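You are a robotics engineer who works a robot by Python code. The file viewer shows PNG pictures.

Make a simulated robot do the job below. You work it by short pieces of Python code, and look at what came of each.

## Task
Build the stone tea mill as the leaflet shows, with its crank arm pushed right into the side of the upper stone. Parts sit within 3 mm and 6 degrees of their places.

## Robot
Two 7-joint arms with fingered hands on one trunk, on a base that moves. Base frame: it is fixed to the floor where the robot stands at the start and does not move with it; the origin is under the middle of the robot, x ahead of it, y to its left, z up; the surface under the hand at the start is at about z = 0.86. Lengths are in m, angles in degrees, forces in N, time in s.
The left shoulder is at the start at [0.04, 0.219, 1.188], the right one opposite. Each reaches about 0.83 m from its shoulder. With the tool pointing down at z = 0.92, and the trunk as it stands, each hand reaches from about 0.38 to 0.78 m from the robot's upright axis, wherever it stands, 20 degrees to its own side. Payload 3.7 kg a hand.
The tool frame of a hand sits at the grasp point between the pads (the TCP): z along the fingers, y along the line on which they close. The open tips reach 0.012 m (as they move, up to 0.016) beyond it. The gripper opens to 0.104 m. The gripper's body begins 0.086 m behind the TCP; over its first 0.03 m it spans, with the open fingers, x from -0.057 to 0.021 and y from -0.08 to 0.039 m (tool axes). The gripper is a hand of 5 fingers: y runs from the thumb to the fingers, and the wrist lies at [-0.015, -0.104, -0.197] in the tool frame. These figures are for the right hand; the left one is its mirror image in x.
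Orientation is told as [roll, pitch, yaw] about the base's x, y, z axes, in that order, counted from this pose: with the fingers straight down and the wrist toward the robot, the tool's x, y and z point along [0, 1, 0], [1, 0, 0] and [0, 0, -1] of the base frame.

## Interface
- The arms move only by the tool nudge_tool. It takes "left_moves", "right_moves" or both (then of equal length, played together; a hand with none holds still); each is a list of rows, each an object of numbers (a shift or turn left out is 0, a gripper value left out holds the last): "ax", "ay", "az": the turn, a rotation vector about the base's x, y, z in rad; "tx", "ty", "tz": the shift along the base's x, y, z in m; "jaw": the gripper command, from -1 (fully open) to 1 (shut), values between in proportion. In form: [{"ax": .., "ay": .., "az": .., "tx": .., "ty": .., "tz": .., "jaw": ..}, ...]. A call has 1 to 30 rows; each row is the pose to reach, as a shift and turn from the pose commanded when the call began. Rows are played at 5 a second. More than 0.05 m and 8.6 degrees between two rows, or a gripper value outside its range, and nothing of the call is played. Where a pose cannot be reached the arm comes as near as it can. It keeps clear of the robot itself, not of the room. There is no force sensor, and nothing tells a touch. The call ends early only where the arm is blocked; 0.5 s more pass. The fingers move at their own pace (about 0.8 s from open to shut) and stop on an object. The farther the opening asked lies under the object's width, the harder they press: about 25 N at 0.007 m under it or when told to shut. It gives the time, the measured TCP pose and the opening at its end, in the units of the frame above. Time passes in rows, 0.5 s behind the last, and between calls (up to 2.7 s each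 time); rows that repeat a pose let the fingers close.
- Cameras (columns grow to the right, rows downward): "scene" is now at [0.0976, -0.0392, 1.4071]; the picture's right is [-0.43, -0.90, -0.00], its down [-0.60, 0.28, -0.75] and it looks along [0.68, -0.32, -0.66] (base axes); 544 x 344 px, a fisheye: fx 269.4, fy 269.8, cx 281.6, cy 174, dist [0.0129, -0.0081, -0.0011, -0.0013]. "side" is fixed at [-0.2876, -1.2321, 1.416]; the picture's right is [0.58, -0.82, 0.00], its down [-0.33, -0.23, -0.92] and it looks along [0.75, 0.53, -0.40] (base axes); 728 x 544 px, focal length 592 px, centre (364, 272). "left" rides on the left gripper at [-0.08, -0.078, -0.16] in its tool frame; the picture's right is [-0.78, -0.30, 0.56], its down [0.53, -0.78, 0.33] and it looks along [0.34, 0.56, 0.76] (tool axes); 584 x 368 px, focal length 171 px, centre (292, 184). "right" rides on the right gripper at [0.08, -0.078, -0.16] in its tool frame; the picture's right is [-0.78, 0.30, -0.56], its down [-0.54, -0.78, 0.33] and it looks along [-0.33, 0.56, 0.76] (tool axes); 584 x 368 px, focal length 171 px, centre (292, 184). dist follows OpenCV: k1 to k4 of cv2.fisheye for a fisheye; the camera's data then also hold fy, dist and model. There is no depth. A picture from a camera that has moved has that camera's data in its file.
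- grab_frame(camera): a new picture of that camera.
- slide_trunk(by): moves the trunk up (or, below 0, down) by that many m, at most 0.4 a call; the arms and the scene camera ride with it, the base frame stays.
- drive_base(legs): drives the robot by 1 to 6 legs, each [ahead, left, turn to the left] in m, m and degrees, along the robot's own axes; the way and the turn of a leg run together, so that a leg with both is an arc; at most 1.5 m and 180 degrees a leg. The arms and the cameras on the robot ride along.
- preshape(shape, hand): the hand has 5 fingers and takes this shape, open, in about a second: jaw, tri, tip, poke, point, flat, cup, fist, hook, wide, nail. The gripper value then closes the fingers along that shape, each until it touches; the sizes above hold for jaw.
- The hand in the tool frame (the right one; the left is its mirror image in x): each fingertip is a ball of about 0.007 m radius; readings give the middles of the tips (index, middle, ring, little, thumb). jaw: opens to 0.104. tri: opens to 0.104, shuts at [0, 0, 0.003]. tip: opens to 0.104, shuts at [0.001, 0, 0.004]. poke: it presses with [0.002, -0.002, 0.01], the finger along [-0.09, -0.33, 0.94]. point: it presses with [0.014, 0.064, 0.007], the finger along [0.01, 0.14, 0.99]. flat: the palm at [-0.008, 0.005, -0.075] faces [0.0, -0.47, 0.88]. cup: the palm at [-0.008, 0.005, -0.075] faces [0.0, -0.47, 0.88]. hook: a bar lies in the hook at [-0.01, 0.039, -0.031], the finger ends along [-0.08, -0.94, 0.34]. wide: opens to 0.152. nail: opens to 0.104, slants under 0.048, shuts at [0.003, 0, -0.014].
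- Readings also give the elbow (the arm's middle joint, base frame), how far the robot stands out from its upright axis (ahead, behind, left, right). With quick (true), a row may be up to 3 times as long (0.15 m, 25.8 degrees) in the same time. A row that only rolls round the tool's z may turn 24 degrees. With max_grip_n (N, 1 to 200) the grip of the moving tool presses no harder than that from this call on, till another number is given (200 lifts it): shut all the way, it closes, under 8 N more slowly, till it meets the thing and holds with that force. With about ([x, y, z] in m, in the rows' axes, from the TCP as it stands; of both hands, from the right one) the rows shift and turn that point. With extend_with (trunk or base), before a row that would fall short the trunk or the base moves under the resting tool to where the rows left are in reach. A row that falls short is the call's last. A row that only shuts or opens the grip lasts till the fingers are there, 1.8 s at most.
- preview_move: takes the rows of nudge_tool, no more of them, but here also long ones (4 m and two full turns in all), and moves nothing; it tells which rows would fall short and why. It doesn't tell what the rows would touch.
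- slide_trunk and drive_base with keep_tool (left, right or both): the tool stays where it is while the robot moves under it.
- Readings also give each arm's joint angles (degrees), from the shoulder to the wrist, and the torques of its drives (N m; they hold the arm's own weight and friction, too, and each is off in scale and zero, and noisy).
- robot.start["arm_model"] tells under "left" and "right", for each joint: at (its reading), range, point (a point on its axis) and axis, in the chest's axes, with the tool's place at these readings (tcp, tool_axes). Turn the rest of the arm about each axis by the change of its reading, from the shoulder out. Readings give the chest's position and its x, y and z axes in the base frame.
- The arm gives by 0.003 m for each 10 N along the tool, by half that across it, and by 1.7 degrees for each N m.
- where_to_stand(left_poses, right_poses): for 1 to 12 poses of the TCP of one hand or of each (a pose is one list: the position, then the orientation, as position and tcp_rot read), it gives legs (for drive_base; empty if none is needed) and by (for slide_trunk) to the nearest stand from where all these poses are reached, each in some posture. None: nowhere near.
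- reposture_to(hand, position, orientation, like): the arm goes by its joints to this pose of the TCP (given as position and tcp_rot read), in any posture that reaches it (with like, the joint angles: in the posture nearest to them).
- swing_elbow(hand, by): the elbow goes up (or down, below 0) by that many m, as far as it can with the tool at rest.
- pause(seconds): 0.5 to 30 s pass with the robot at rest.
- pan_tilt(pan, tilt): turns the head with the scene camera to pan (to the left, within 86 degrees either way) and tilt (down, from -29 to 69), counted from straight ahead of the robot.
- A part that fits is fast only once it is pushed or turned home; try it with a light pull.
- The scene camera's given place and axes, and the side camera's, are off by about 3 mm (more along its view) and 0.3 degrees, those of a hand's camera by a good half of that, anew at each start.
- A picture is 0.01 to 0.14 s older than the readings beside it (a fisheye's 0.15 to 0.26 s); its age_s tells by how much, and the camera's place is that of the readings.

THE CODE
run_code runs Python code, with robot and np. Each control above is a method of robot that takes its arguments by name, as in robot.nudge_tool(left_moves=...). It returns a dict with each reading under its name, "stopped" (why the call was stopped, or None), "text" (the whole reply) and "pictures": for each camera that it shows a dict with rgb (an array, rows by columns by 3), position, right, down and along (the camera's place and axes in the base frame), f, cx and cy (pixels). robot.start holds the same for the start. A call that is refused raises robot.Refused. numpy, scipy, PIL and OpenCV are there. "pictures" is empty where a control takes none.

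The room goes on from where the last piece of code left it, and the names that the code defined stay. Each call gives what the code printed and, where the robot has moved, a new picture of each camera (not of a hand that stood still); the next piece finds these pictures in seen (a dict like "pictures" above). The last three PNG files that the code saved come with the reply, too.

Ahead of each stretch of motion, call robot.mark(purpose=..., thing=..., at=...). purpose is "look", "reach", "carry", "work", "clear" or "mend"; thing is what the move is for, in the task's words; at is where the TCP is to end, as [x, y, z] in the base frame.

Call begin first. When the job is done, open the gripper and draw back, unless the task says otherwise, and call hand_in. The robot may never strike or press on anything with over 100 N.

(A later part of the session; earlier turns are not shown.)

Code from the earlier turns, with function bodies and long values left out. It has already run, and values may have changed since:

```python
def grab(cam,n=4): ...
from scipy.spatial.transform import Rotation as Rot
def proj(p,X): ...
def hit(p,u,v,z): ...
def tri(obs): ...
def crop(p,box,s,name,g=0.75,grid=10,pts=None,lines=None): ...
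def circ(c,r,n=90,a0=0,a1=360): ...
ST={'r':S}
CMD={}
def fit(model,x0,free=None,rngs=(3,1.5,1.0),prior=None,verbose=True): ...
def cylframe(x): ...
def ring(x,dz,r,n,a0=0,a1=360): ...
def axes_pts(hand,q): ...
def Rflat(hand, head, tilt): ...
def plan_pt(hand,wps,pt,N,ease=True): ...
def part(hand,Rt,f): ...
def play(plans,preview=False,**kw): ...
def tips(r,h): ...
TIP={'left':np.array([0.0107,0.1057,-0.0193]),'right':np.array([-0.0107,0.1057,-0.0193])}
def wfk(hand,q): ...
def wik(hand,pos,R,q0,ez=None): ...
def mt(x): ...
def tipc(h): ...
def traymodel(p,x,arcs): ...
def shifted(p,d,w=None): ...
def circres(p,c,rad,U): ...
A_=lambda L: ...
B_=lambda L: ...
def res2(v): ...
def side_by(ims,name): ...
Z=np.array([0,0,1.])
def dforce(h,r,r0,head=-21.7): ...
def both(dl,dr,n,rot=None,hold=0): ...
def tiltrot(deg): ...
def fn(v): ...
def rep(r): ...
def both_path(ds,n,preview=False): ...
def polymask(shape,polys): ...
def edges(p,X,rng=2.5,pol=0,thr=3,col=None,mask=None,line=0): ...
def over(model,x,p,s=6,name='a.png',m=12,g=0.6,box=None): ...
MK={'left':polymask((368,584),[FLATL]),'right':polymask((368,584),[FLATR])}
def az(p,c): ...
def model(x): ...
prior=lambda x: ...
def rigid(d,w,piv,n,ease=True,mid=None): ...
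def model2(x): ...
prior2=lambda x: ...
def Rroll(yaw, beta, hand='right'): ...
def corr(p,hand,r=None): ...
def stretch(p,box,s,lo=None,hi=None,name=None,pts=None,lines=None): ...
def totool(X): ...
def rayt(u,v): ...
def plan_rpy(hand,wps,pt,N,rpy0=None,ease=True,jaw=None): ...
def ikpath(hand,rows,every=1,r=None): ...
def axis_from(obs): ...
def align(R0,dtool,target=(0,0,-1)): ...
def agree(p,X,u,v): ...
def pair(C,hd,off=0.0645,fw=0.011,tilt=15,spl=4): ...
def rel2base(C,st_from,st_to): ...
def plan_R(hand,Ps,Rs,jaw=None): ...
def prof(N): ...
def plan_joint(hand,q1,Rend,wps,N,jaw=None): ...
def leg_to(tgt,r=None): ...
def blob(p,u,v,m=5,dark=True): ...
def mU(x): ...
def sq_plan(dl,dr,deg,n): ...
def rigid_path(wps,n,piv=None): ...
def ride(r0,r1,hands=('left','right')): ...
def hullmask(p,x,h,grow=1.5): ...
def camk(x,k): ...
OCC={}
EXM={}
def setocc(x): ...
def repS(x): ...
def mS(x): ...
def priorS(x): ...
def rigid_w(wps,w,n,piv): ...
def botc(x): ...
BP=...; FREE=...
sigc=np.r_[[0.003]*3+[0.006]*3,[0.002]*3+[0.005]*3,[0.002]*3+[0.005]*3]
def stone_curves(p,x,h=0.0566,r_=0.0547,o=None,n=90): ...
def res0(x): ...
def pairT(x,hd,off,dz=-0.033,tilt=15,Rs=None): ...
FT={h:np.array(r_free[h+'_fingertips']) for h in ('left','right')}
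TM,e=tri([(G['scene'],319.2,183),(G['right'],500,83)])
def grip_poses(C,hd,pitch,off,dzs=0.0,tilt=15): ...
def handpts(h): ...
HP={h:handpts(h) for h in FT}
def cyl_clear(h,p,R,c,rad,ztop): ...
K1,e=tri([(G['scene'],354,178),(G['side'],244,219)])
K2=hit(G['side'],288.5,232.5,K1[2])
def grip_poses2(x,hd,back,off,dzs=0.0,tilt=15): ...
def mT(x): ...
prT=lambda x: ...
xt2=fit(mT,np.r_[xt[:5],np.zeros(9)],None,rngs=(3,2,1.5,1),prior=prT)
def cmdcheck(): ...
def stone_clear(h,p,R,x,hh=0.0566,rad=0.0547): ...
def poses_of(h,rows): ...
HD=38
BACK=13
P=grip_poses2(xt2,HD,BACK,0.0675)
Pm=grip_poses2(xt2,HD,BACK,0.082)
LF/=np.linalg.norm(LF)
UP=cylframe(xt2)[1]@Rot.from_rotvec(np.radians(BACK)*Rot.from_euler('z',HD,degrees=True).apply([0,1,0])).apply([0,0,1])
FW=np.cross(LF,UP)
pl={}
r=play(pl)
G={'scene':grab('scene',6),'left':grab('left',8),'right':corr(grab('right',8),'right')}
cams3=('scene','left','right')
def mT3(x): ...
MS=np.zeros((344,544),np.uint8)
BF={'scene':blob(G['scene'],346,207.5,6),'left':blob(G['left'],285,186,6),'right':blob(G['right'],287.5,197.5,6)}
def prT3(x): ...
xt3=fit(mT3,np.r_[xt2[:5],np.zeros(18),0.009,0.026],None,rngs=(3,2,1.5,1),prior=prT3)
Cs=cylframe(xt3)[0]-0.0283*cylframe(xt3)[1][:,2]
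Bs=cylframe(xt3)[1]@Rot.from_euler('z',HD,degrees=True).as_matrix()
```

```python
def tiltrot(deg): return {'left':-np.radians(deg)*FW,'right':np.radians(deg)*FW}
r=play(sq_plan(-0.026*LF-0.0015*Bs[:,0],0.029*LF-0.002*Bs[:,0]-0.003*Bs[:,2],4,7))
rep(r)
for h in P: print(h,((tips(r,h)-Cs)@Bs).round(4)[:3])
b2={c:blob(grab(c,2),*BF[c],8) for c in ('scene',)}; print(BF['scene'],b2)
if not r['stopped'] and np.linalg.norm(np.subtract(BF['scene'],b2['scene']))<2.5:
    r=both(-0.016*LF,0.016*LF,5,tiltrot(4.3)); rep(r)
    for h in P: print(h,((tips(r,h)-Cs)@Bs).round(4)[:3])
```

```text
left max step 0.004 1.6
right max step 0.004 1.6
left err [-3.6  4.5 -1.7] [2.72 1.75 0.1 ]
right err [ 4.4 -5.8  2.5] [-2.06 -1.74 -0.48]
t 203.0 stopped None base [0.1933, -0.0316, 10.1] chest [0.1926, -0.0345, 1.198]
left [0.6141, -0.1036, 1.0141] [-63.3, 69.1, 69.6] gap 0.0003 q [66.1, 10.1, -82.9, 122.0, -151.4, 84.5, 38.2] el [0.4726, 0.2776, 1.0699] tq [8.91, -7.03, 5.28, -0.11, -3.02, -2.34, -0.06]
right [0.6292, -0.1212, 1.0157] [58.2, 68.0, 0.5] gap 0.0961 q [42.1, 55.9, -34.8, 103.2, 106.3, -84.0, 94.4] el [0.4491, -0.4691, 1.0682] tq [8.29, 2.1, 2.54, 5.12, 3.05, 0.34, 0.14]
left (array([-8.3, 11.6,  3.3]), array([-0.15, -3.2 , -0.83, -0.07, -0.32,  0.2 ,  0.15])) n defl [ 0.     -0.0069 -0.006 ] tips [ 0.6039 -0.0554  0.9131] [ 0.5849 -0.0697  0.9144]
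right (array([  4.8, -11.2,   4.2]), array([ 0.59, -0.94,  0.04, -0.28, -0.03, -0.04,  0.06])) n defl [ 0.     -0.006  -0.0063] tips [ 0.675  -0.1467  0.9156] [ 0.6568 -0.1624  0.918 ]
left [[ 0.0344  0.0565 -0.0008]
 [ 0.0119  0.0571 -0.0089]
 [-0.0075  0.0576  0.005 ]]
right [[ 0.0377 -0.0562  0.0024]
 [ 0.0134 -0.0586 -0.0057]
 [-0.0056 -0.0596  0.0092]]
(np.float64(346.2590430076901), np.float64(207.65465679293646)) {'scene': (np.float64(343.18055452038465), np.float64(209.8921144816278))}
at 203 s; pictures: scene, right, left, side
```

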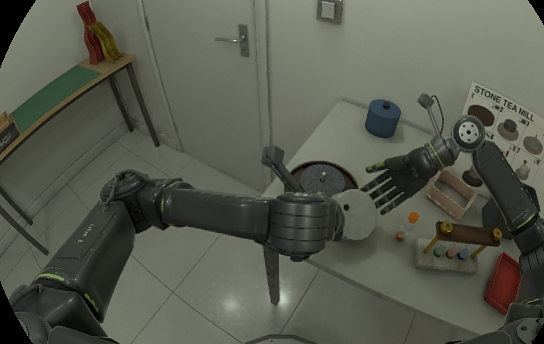

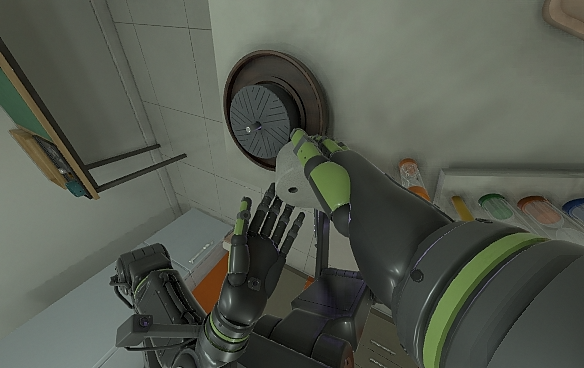

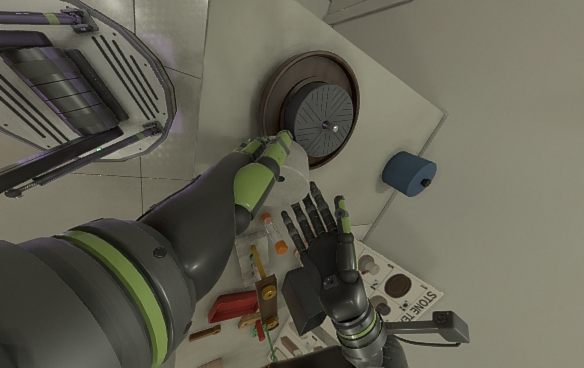

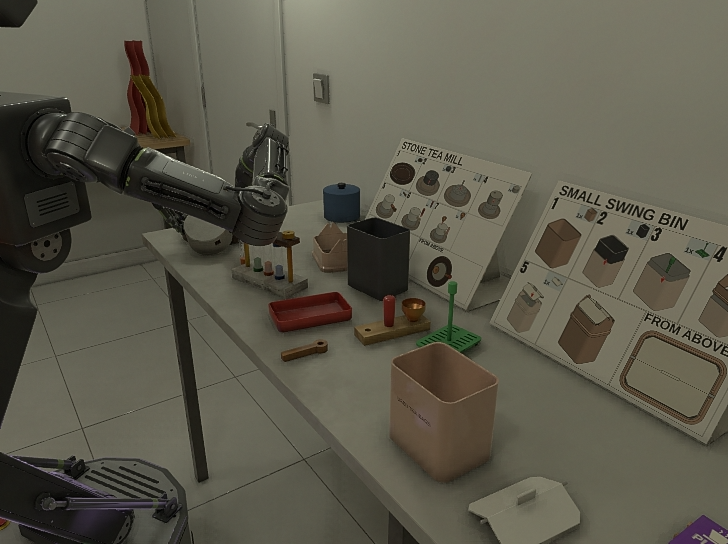

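```python
r=both(-0.017*LF,0.017*LF,5,tiltrot(4.5)); rep(r)
for h in P: print(h,((tips(r,h)-Cs)@Bs).round(4)[:3])
cmdcheck()
G={'left':grab('left',6),'right':corr(grab('right',6),'right')}
side_by([crop(G[c],(230,110,350,230),5,None,g=0.65) for c in G],'a.png')
```

```text
left max step 0.003 1.3
right max step 0.003 1.3
left err [-8.6 12.  -4.2] [5.93 3.81 0.76]
right err [ 10.8 -13.6   1. ] [-4.86 -3.97 -1.81]
t 204.5 stopped None base [0.1933, -0.0317, 10.1] chest [0.1934, -0.0342, 1.1975]
left [0.614, -0.1036, 1.0141] [-64.8, 69.1, 67.4] gap 0.0003 q [66.0, 10.8, -83.0, 122.1, -151.6, 83.3, 37.5] el [0.4722, 0.2798, 1.074] tq [9.33, -10.81, 7.0, -1.35, -5.33, -4.45, 0.17]
right [0.6295, -0.1223, 1.0163] [59.7, 68.4, 2.0] gap 0.0961 q [41.9, 55.5, -34.7, 102.3, 106.8, -84.3, 93.7] el [0.4498, -0.4667, 1.0696] tq [5.91, -4.28, -0.46, 9.5, 6.88, 0.38, 0.3]
left (array([-16.9,  23. ,   5.4]), array([-1.42, -4.67, -1.18,  0.2 , -0.69,  0.34,  0.48])) n defl [ 0.     -0.008  -0.0061] tips [ 0.6045 -0.0554  0.9113] [ 0.5849 -0.0705  0.9134]
right (array([ 11.8, -25.5,   4.9]), array([ 0.37, -0.31, -0.09, -0.48,  0.06,  0.03,  0.23])) n defl [ 0.     -0.0051 -0.0063] tips [ 0.6739 -0.146   0.9153] [ 0.6564 -0.1625  0.918 ]
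left [[ 0.0351  0.0554 -0.0014]
 [ 0.0113  0.0567 -0.0106]
 [-0.0084  0.0569  0.0043]]
right [[ 0.0374 -0.0562  0.0027]
 [ 0.0129 -0.0574 -0.0056]
 [-0.0059 -0.0595  0.0094]]
every row is in reach
left fingertips at the last pose, as now bent (base frame): [[0.633, -0.067, 0.932], [0.62, -0.077, 0.911], [0.601, -0.093, 0.913], [0.574, -0.107, 0.931], [0.63, -0.042, 0.978]]
right fingertips at the last pose, as now bent (base frame): [[0.67, -0.113, 0.93], [0.657, -0.123, 0.91], [0.638, -0.14, 0.912], [0.617, -0.16, 0.929], [0.693, -0.121, 0.978]]
left mine [[0.632, -0.068, 0.931], [0.621, -0.078, 0.911], [0.601, -0.093, 0.913], [0.575, -0.107, 0.931], [0.631, -0.042, 0.978]]
right mine [[0.67, -0.113, 0.93], [0.657, -0.122, 0.91], [0.64, -0.14, 0.912], [0.618, -0.161, 0.929], [0.693, -0.12, 0.977]]
at 204 s; pictures: scene, side, a.png
```

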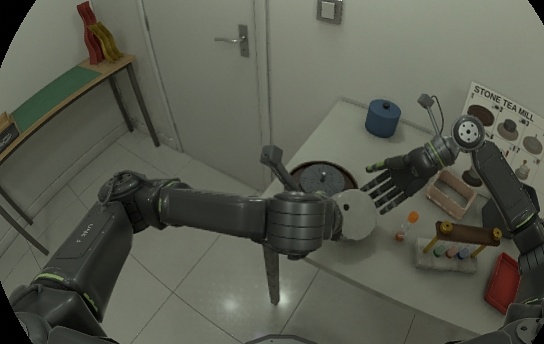

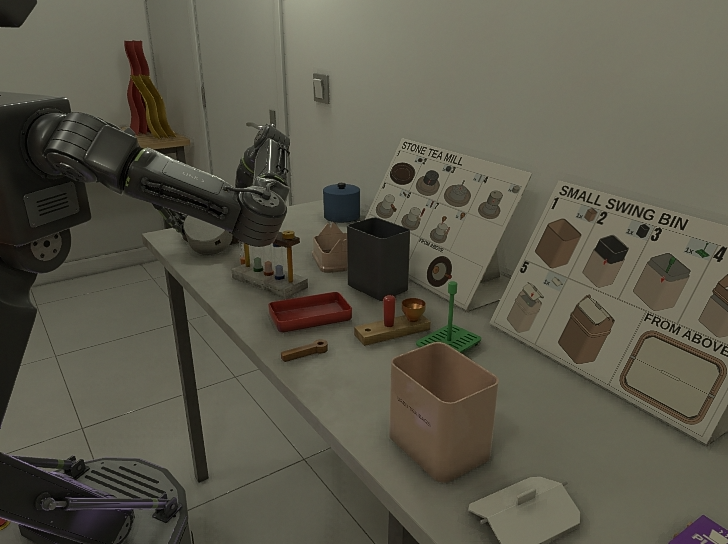

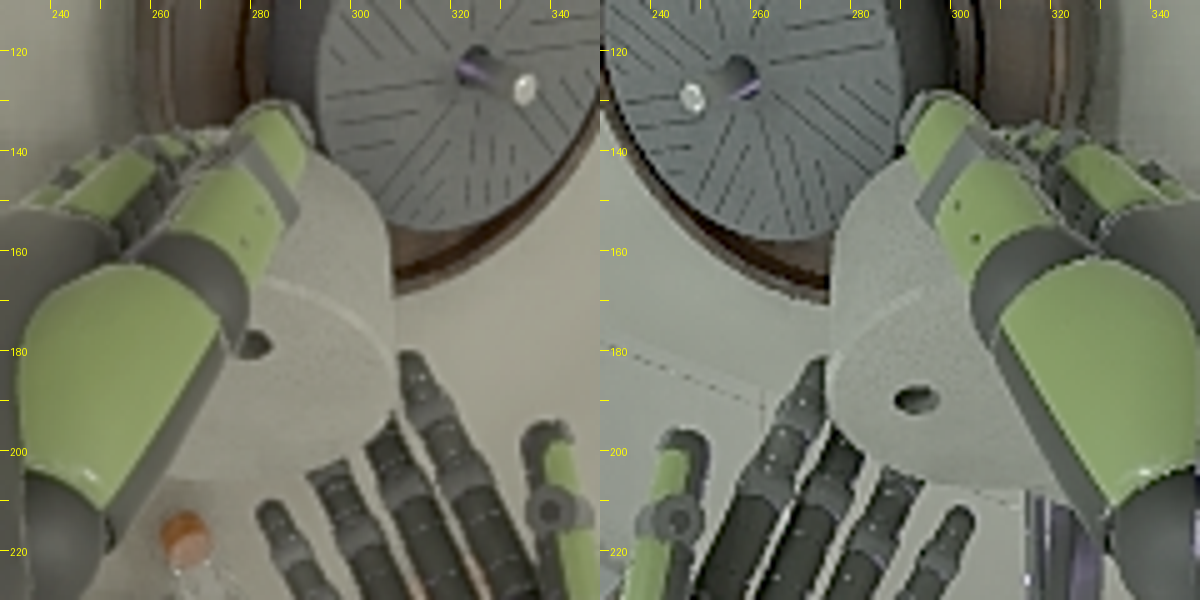

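```python
pL,pR=G['left'],G['right']
bl=blob(pL,334.7,127.7,4,False); br=blob(pR,248.3,129.2,4,False); PT_,e=tri([(pL,*bl),(pR,*br)]); print('pin top',PT_,e)
G2={'left':agree(pL,PT_,*bl),'right':agree(pR,PT_,*br)}
mk={c:((MK[c]>0).astype(np.uint8)|hullmask(G2[c],xt3,0.0566,3)) for c in G2}
xl=fit(lambda x:[(G2[c],circ([x[0],x[1],x[2]-0.0005],x[3],120),dict(mask=mk[c],thr=3)) for c in G2],[PT_[0],PT_[1],PT_[2]-0.024,0.0544],None,rngs=(3,2,1))
PIN_OFF=PT_-xl[:3]; print('pin off',PIN_OFF)
def safe(pl):
    g=robot.preview_move(**{h+'_moves':p[0] for h,p in pl.items()}); t=g['text']
    import re,ast
    L=[np.array(ast.literal_eval(m)) for m in re.findall(r'base frame\): (\[\[.*?\]\])',t)]
    mine=[np.array(ST['r'][h+'_fingertips'])@pl[h][1][1].T+pl[h][1][0] for h in ('left','right') if h in pl]
    d=max(np.abs(a-b).max() for a,b in zip(L,mine)); print(t.split('\n')[0][:300],'| mismatch',round(d,4))
    return 'every row is in reach' in t and 'short' not in t and d<0.004
robot.mark(purpose="carry",thing="upper stone",at=[0.72,-0.05,1.06])
pl=rigid_w([(Z*0.035,1,1)],[0,0,0],7,Cs)
if safe(pl):
    r=play(pl); rep(r)
    for h in P: print(h,((tips(r,h)-Cs)@Bs).round(4)[:3])
    G={'left':grab('left',6),'right':corr(grab('right',6),'right')}
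    side_by([crop(G[c],(230,110,350,230),5,None,g=0.65) for c in G],'a.png')
```

```text
pin top [ 0.715  -0.0409  0.9381] [-0.63  0.35 -0.63 -0.35]
fit [ 0.7152 -0.0411  0.9131  0.0548] n 197 mad px 0.10 sd [0.0001 0.0001 0.0001 0.    ]
pin off [-0.0002  0.0002  0.025 ]
left N 7 max step 0.007 0
right N 7 max step 0.007 0
every row is in reach | mismatch 0.0018
left err [ -9.8  14.5 -13.9] [5.94 4.39 0.83]
right err [ 13.4 -15.8  -4.4] [-5.64 -3.88 -2.03]
t 206.4 stopped None base [0.1933, -0.0317, 10.1] chest [0.1973, -0.0344, 1.1981]
left [0.6128, -0.1011, 1.0394] [-63.3, 69.3, 68.9] gap 0.0003 q [68.7, 10.2, -79.6, 123.7, -147.1, 86.7, 37.3] el [0.4752, 0.2757, 1.0862] tq [13.27, -15.14, 12.12, 0.94, -8.9, -6.07, 0.04]
right [0.6321, -0.1245, 1.0459] [57.6, 68.5, -0.2] gap 0.0961 q [45.9, 56.2, -33.8, 103.7, 108.5, -87.3, 97.9] el [0.4616, -0.4669, 1.082] tq [9.59, -7.48, 2.41, 11.99, 9.89, 2.07, 0.27]
left (array([-18.7,  26.9, -10.8]), array([-3.34, -6.55, -2.  ,  1.15, -1.26,  0.5 ,  0.7 ])) n defl [ 0.     -0.0042 -0.0022] tips [ 0.604  -0.0558  0.9386] [ 0.5851 -0.0705  0.9411]
right (array([ 15.4, -32.3,  -5.2]), array([ 0.37, -0.38, -0.08, -0.48,  0.04,  0.07,  0.42])) n defl [ 0.     -0.0021 -0.0028] tips [ 0.6743 -0.1478  0.9464] [ 0.6554 -0.1642  0.9484]
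left [[0.0485 0.0589 0.02  ]
 [0.0254 0.0569 0.0128]
 [0.0065 0.0571 0.0277]]
right [[ 0.0531 -0.0602  0.0279]
 [ 0.0288 -0.0588  0.021 ]
 [ 0.0088 -0.06    0.0361]]
at 206 s; pictures: scene, right, left, side, a.png
```

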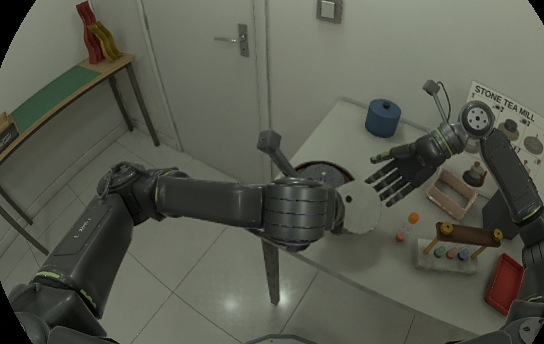

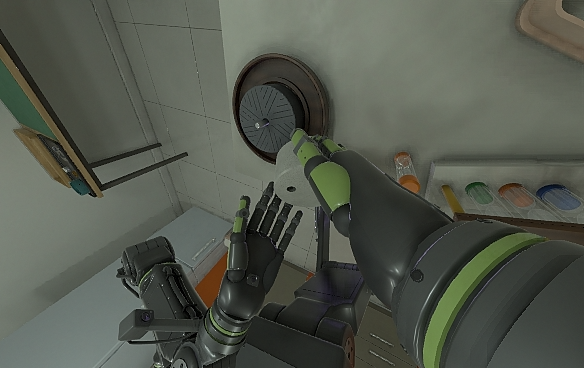

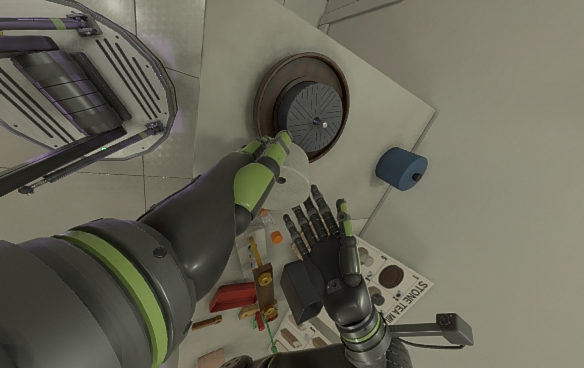

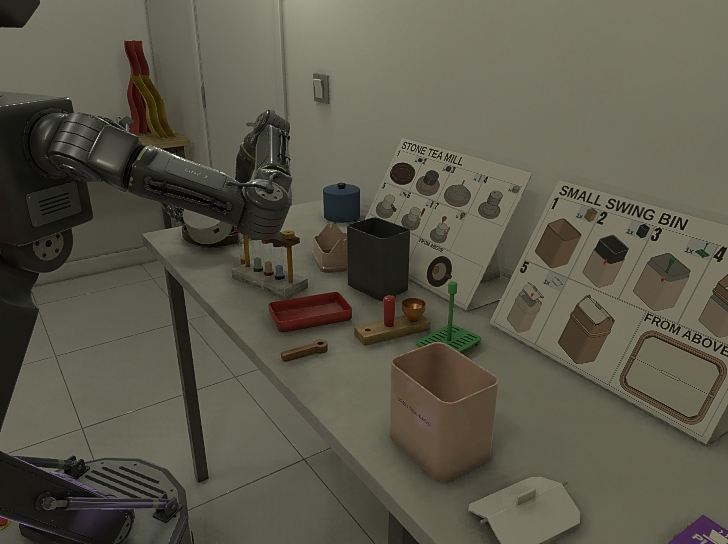

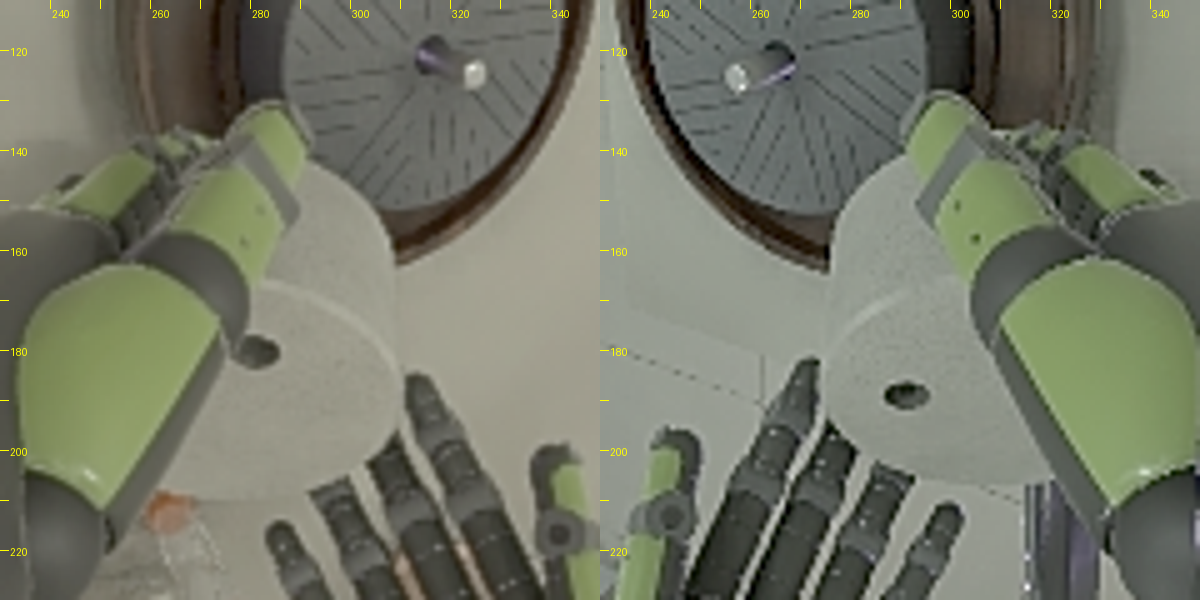

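```python
cams=['scene','left','right']
def setocc(x):
    for k,c in enumerate(cams):
        base=(MK[c]>0).astype(np.uint8) if MK.get(c) is not None else np.zeros(G[c]['rgb'].shape[:2],np.uint8)
        if c in EXM: base=base|EXM[c]
        p=camk(x,k); OCC[c]=(base,base|hullmask(p,x,x[8]),az(p,x[5:7]))
def mS(x):
    out=[]
    for k,c in enumerate(cams):
        p=camk(x,k); m0,m1,al=OCC[c]; o=dict(mask=m0,thr=2.5); o1=dict(mask=m1,thr=2.5)
        out+=stone_curves(p,x,x[8],x[9],o,110)
        out.append((p,circ([x[5],x[6],x[7]-0.0005],x[32],110),o1))
        out.append((p,circ([x[10],x[11],x[7]-x[34]],x[33],70,al+85,al+275),o1))
    return out
def priorS(x):
    out=[x[12:30]/sigc*1.0,(x[10:12]-x[5:7]-TOFF)/TSIG]
    c_,Rm=cylframe(x); fh=c_+Rm@np.array([x[30],x[31],0])
    for k,c in enumerate(cams):
        if c in BF: out.append(3*(proj(camk(x,k),fh)-BF[c]))
        if c in BP: out.append(3*(proj(camk(x,k),x[5:8]+PIN_OFF)-BP[c]))
    return np.concatenate(out)
TOFF=np.zeros(2); TSIG=0.003
G['scene']=grab('scene',8)
EXM={'scene':np.zeros((344,544),np.uint8)}; EXM['scene'][176:260,200:338]=1; EXM['scene'][150:180,270:300]=1; EXM['scene'][195:235,330:346]=1
BF={'scene':blob(G['scene'],349,199,5),'right':blob(G['right'],291.3,189,6)}
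BP={'left':blob(G['left'],324.8,124.6,4,False),'right':blob(G['right'],257.3,125.3,4,False)}
x0=np.r_[xt3[:3]+[0,0,0.029],xt3[3:5],xl[:3],0.0566,0.0547,xl[:2],np.zeros(18),xt3[23:25],0.0546,0.0944,0.03]
setocc(x0); xs=fit(mS,x0,FREE,rngs=(3,2,1.5,1),prior=priorS,verbose=False); setocc(xs); xs=fit(mS,xs,FREE,rngs=(1.5,1),prior=priorS)
repS(xs)
over(mS,xs,G['scene'],9,'a.png'); side_by([over(mS,xs,G[c],4.5,None) for c in ('left','right')],'b.png')
```

```text
fit [ 0.6164 -0.1183  0.9668  0.278  -0.4359  0.7166 -0.0401  0.9151  0.0566  0.0547  0.7175 -0.0409 -0.0001 -0.0004 -0.0013 -0.0004  0.0059 -0.0001
 -0.0001 -0.0002  0.0019  0.0027 -0.0014 -0.0004  0.0002  0.0005 -0.0002 -0.0009 -0.0013 -0.0005  0.0091  0.0261  0.0546  0.0944  0.03  ] n 626 mad px 0.11 sd [0.0004 0.0005 0.0006 0.0026 0.0022 0.0005 0.0005 0.0007 0.0006 0.0006 0.0006 0.0007 0.0011 0.0012 0.0015 0.0013 0.0004 0.0005 0.0007 0.0015 0.0013
 0.0012 0.0004 0.0005 0.0005 0.0013 0.0013 0.0013 0.0002 0.0002]
upper top [ 0.6164 -0.1183  0.9668] tilt deg [ 15.9299 -24.9764] lower [ 0.7166 -0.0401  0.9151] tray [ 0.7175 -0.0409] h,r [0.0566 0.0547] feed 0.027628730815753344 70.78561535087029 
bottom centre - lower top [-0.0766 -0.0632  0.0024]
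at 206 s; pictures: a.png, b.png
```

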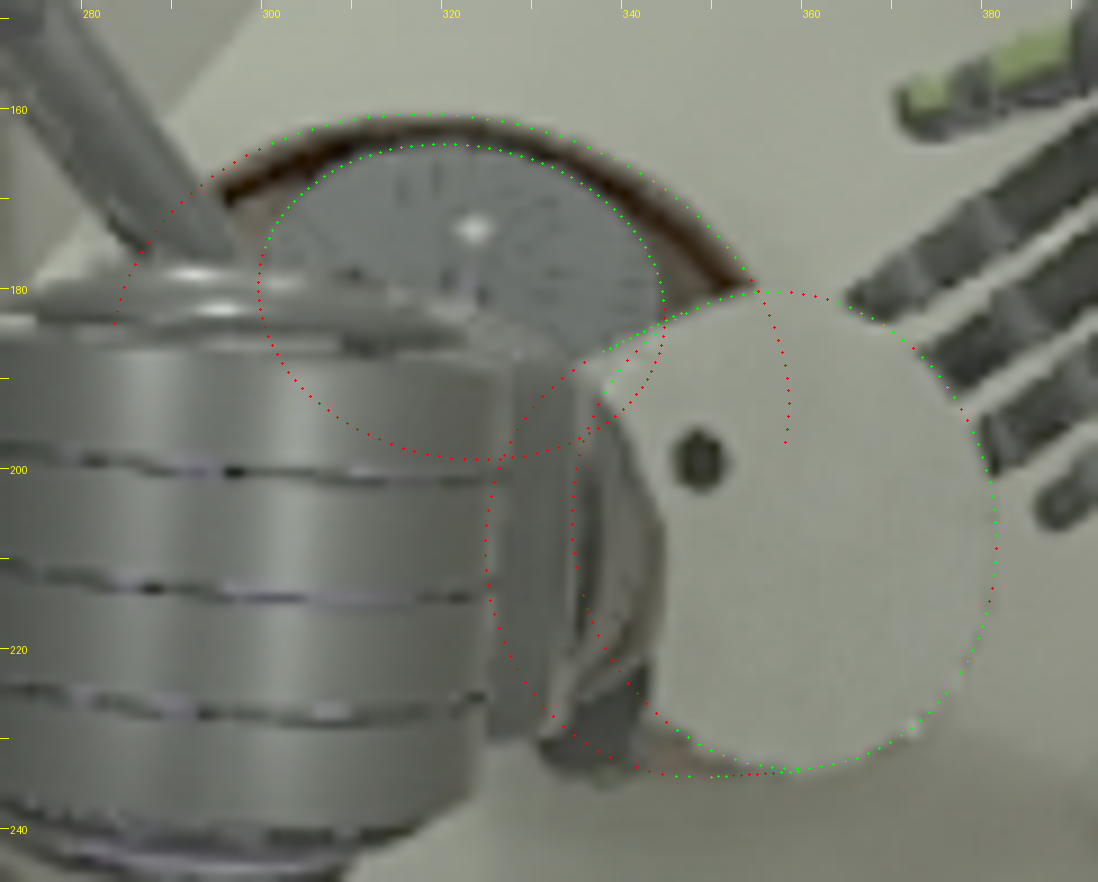

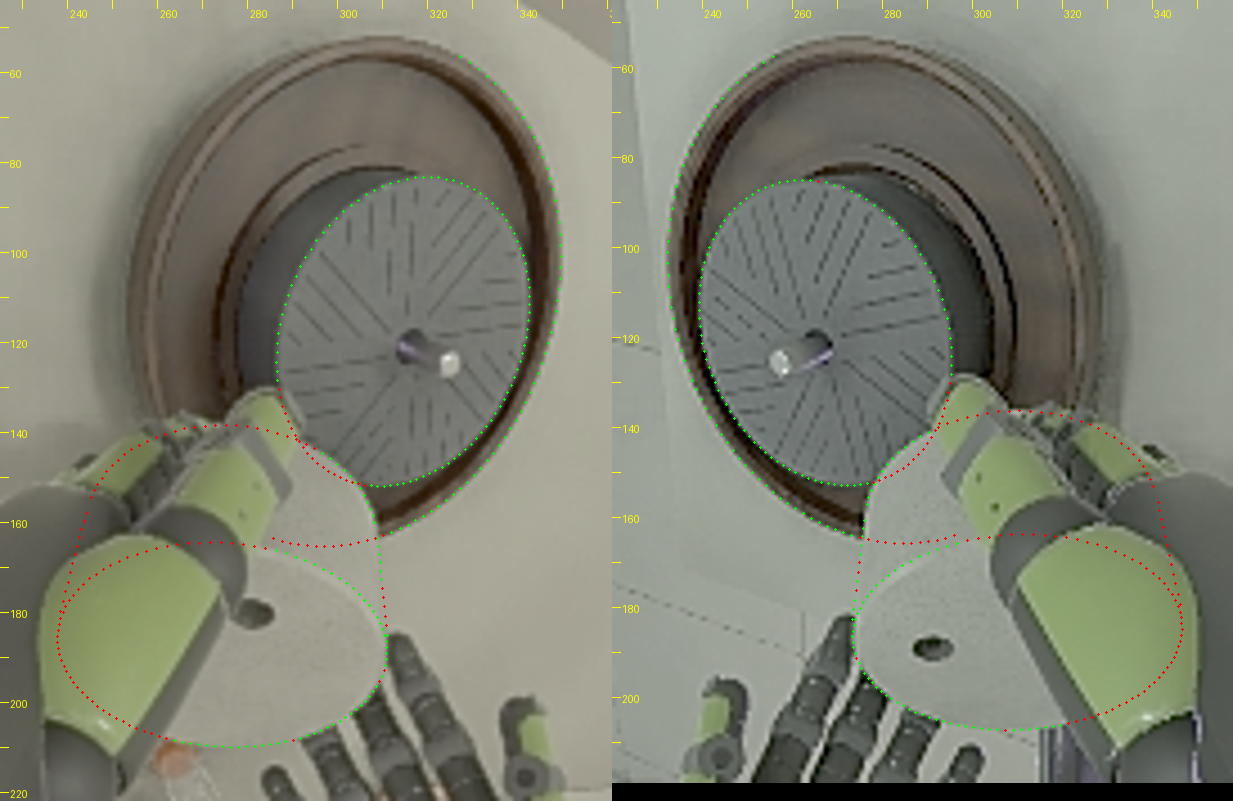

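```python
c_,Rm=cylframe(xs); mid=c_-0.0283*Rm[:,2]
Rw=Rot.from_euler('z',-33,degrees=True).as_matrix()@Rm.T; w=Rot.from_matrix(Rw).as_rotvec(); print(np.degrees(w))
D=xs[5:8]+PIN_OFF*[1,1,0]+[0,0,0.04+0.0283]-mid; print(D)
wps=[(np.array([D[0]*0.12,D[1]*0.12,D[2]*0.75]),0.35,1),(np.array([D[0]*0.55,D[1]*0.55,D[2]+0.006]),0.75,1),(D,1,1)]
pl=rigid_w(wps,w,20,mid)
p0,Rc=CMD['left']; cl=[]
for p,R in poses_of('left',pl['left'][0]):
    Rr=R@Rc.T; T=lambda X:(X-p0)@Rr.T+p
    Bp=T(np.concatenate([ring(xs,-0.0566,rr,60) for rr in (0.0547,0.045,0.035,0.025,0.015,0.005)])); d=np.linalg.norm(Bp[:,:2]-xs[5:7],axis=1)
    cl.append((round((Bp[d<0.06,2].min()-xs[7]) if (d<0.06).any() else 9,3),round((Bp[d<0.012,2].min()-xs[7]-0.025) if (d<0.012).any() else 9,3)))
print(cl); print('timer',np.round([cyl_clear('right',p,R,TM,0.0135,TM[2]) for p,R in poses_of('right',pl['right'][0])],3))
for h in pl: ikpath(h,pl[h][0],5)
print(safe(pl))
```

```text
[ -8.2923  28.8623 -32.2534]
[0.0882 0.0709 0.0413]
left N 20 max step 0.013 3.1
right N 20 max step 0.013 3.1
[(np.float64(0.028), 9), (np.float64(0.03), 9), (np.float64(0.034), 9), (np.float64(0.037), 9), (np.float64(0.039), 9), (np.float64(0.04), 9), (np.float64(0.042), 9), (np.float64(0.042), 9), (np.float64(0.043), 9), (np.float64(0.044), 9), (np.float64(0.044), np.float64(0.029)), (np.float64(0.045), np.float64(0.027)), (np.float64(0.044), np.float64(0.026)), (np.float64(0.044), np.float64(0.024)), (np.float64(0.043), np.float64(0.022)), (np.float64(0.043), np.float64(0.021)), (np.float64(0.043), np.float64(0.019)), (np.float64(0.042), np.float64(0.017)), (np.float64(0.041), np.float64(0.016)), (np.float64(0.04), np.float64(0.015))]
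timer [0.056 0.059 0.064 0.068 0.073 0.078 0.083 0.089 0.096 0.104 0.113 0.122 0.129 0.136 0.143 0.151 0.158 0.165 0.169 0.172]
0 [ 0.624 -0.115  1.056] [-83.  73.  49.] [  67.   10.  -79.  121. -152.   79.   37.] 0.0 el [0.474 0.281 1.079] cam [0.559 0.037 1.16 ]
5 [ 0.647 -0.104  1.081] [-61.  79.  61.] [  71.   15.  -71.  115. -129.   69.   22.] 0.0 el [0.472 0.309 1.101] cam [0.622 0.059 1.185]
10 [ 0.693 -0.082  1.094] [  4.  83. 115.] [  73.   17.  -64.   96. -100.   67.   -6.] 0.0 el [0.473 0.318 1.115] cam [0.715 0.087 1.191]
15 [ 0.739 -0.056  1.091] [ 50.  79. 152.] [ 74.  12. -58.  72. -84.  76. -30.] 0.0 el [0.485 0.293 1.123] cam [0.798 0.11  1.176]
19 [ 0.765 -0.041  1.084] [ 60.  77. 158.] [ 77.   7. -57.  56. -79.  82. -42.] 0.0 el [0.494 0.271 1.135] cam [0.838 0.122 1.162]
0 [ 0.62  -0.108  1.053] [76. 72. 18.] [ 44.  54. -33. 102. 113. -87.  97.] 0.0 el [ 0.458 -0.46   1.071] cam [ 0.745 -0.21   1.163]
5 [ 0.644 -0.097  1.078] [74. 80.  7.] [ 49.  53. -35. 100. 114. -87. 111.] 0.0 el [ 0.473 -0.451  1.081] cam [ 0.767 -0.214  1.175]
10 [ 0.69  -0.074  1.092] [-21.  88. -98.] [ 57.  47. -38.  92. 111. -87. 127.] 0.0 el [ 0.502 -0.424  1.089] cam [ 0.805 -0.209  1.175]
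15 [ 0.738 -0.048  1.089] [ -69.   81. -154.] [ 62.  40. -42.  82. 107. -87. 135.] 0.0 el [ 0.529 -0.39   1.096] cam [ 0.842 -0.196  1.163]
19 [ 0.764 -0.033  1.081] [ -71.   78. -160.] [ 65.  36. -44.  76. 105. -87. 138.] 0.0 el [ 0.542 -0.368  1.099] cam [ 0.863 -0.186  1.152]
every row is in reach | mismatch 0.0015
True
at 206 s; pictures: scene, side
```

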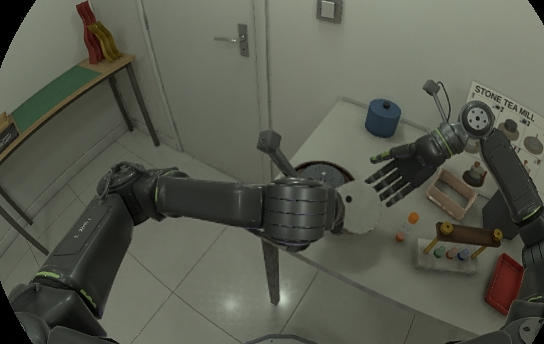

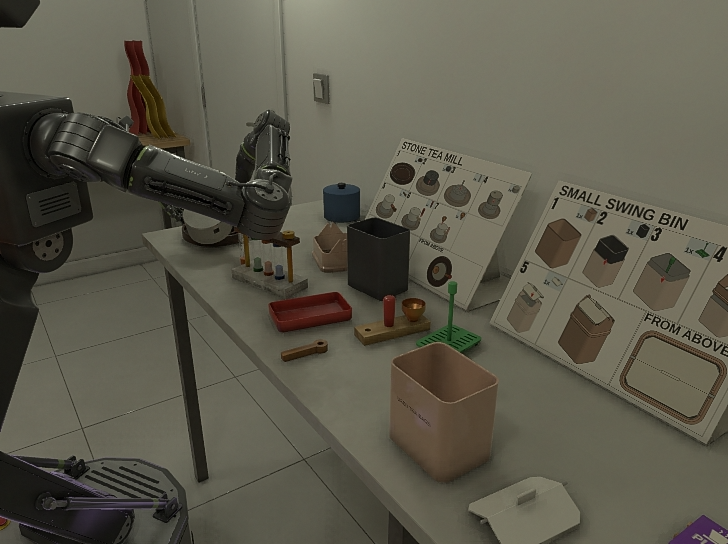

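```python
psd=grab('side',6); ps=G['scene']
def elbow_frame(h,q,r=None):
    r=r or ST['r']; ax_s,pts,tcp,Rt=axes_pts(h,q); A=np.array(r['chest axes']); o=np.array(r['chest position'])
    return o+A@pts[3] if False else (o+Rot.from_euler('z',r['robot x, y, heading'][2],degrees=True).apply(pts[3])), Rot.from_euler('z',r['robot x, y, heading'][2],degrees=True).apply(ax_s[3]), o+Rot.from_euler('z',r['robot x, y, heading'][2],degrees=True).apply(np.array(pts))
ec,ea,jp=elbow_frame('right',r['right_joint angles']); print(ec,ea,r['right_elbow'],jp)
def disc(c,a,R,n=40):
    u=np.cross(a,[1,0,0]); u/=np.linalg.norm(u); v=np.cross(a,u); t=np.linspace(0,2*np.pi,n)
    return c+R*(np.outer(np.cos(t),u)+np.outer(np.sin(t),v))
E0=np.array(r['right_elbow'])
PLT=[hit(psd,u,v,0.988) for u,v in ((234,226.5),(288,243),(299.5,238.5))]; print(np.round(PLT,3))
crop(psd,(190,150,320,300),7,'a.png',g=0.6,lines=[disc(E0+ea*0.04,ea,0.047),disc(E0-ea*0.04,ea,0.047)],pts=[E0,K1,K2])
crop(ps,(400,190,544,300),7,'b.png',g=0.7,pts=PLT+[K1,K2])
```

```text
[ 0.4615 -0.4688  1.0828] [-0.0272 -0.4723  0.881 ] [0.4616, -0.4669, 1.082] [[ 0.2614 -0.1732  1.1991]
 [ 0.2735 -0.2406  1.1992]
 [ 0.3248 -0.3118  1.1627]
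 [ 0.4615 -0.4688  1.0828]
 [ 0.5406 -0.4223  1.1102]
 [ 0.678  -0.297   1.1816]
 [ 0.6685 -0.26    1.142 ]]
[[ 0.547 -0.292  0.988]
 [ 0.539 -0.456  0.988]
 [ 0.573 -0.458  0.988]]
at 206 s; pictures: a.png, b.png
```

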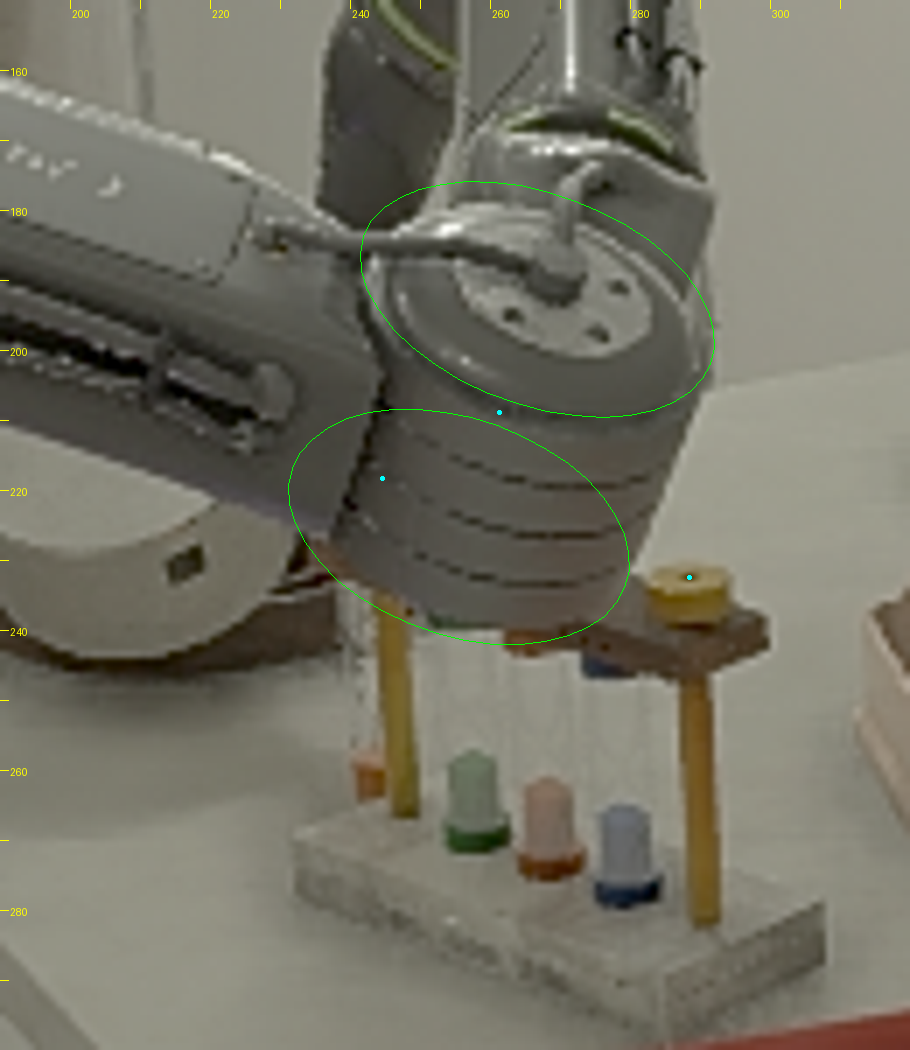

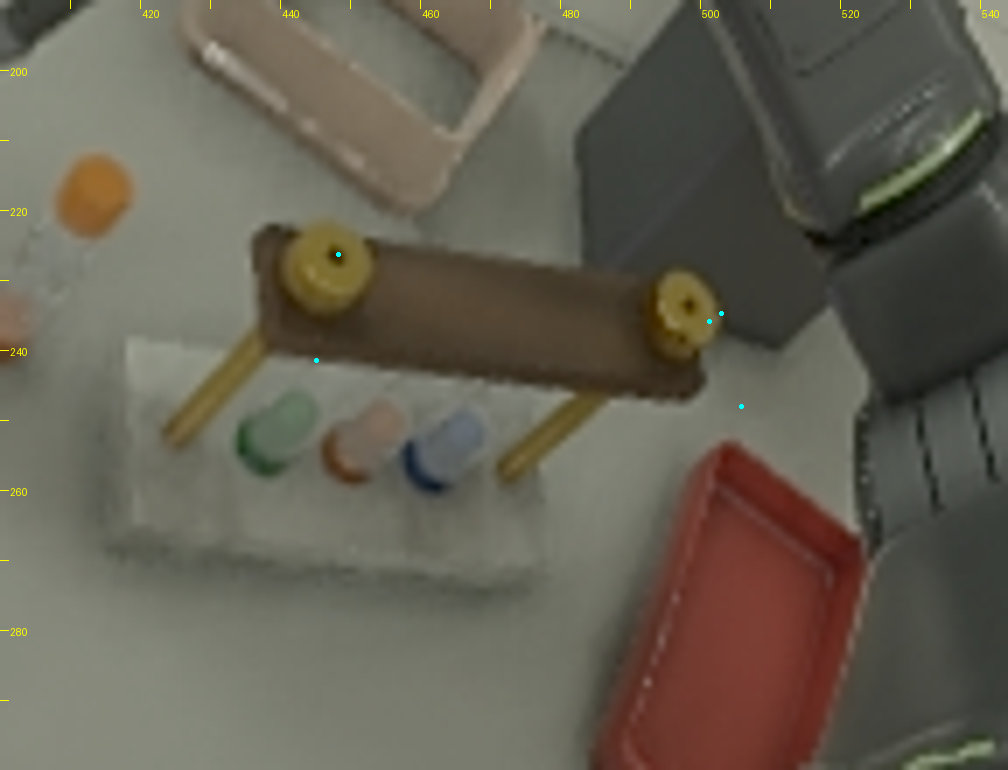

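```python
def measure(x0,fh_r=6,show_=True):
    global G,BF,BP,xs
    G={'scene':grab('scene',8),'left':grab('left',8),'right':corr(grab('right',8),'right')}
    c_,Rm=cylframe(x0); fh=c_+Rm@np.array([x0[30],x0[31],0])
    BF={c:blob(G[c],*blob(G[c],*proj(G[c],fh),fh_r+2),fh_r) for c in FC}; BP={}
    X,e=tri([(G[c],*BF[c]) for c in BF]); print('feed',X,e); x0=x0.copy(); x0[:3]+=X-fh
    setocc(x0); xs=fit(mS,x0,FREE,rngs=(3,2,1.5,1),prior=priorS,verbose=False); setocc(xs); xs=fit(mS,xs,FREE,rngs=(1.5,1),prior=priorS,verbose=False)
    repS(xs); print('cam off',xs[12:30].round(4))
    if show_: over(mS,xs,G['scene'],9,'a.png'); side_by([over(mS,xs,G[c],5.5,None) for c in ('left','right')],'b.png')
    return xs
TOFF=xs[10:12]-xs[5:7]; TSIG=0.0004
x0=xs.copy(); x0[:3]=mid+D+[0,0,0.0283]; x0[3:5]=0; x0[30:32]=0.0276*np.array([np.cos(np.radians(37.8)),np.sin(np.radians(37.8))])
if safe(pl):
    r=play(pl); rep(r)
    EXM={}; FC=('scene','right')
    xs=measure(x0)
```

```text
every row is in reach | mismatch 0.0015
left err [-1.2 22.7 -8.6] [ 6.61  0.35 -1.45]
right err [  1.5 -21.6 -10.4] [-6.31 -0.56  1.89]
t 210.9 stopped None base [0.1933, -0.0317, 10.1] chest [0.1992, -0.0331, 1.1981]
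left [0.7638, -0.0186, 1.0751] [39.3, 72.8, 136.8] gap 0.0003 q [79.9, 9.5, -61.3, 56.9, -78.4, 85.6, -42.5] el [0.495, 0.2793, 1.1512] tq [13.57, -26.75, 8.19, 7.9, 9.85, -4.82, 0.25]
right [0.7655, -0.055, 1.0704] [-47.5, 74.7, -135.0] gap 0.0961 q [67.3, 37.3, -46.0, 75.7, 102.8, -91.6, 137.7] el [0.5497, -0.3764, 1.112] tq [20.33, -14.99, 9.32, 9.07, 7.56, 7.46, 0.52]
left (array([14.1, 38.1, -3.8]), array([ 2.09, -2.61, -0.7 , -3.29,  0.32,  0.11, -0.25])) n defl [ 0.     -0.0014 -0.0012] tips [0.7287 0.021  0.9809] [0.7077 0.0197 0.9935]
right (array([ -4.8, -37.2,  -7.9]), array([ 1.55, -1.8 , -0.29, -0.38, -0.27, -0.01,  0.51])) n defl [ 0.     -0.0008  0.0001] tips [ 0.7367 -0.0953  0.9736] [ 0.7161 -0.0973  0.9871]
feed [ 0.7444 -0.0257  1.0157] [ 0.79  0.92 -0.67  0.45]
upper top [ 0.7216 -0.0386  1.0126] tilt deg [3.7546 0.8721] lower [ 0.7167 -0.0386  0.9169] tray [ 0.7174 -0.0394] h,r [0.0566 0.0547] feed 0.02750331875956979 35.257464323591236 
bottom centre - lower top [0.004  0.0036 0.0392]
cam off [ 0.0014 -0.0002 -0.0036  0.0022  0.0024  0.0002 -0.0005 -0.0007  0.0007 -0.0001  0.0001 -0.0001  0.0001  0.0029 -0.0001 -0.0007 -0.0038 -0.0008]
at 211 s; pictures: scene, right, left, side, a.png, b.png
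```

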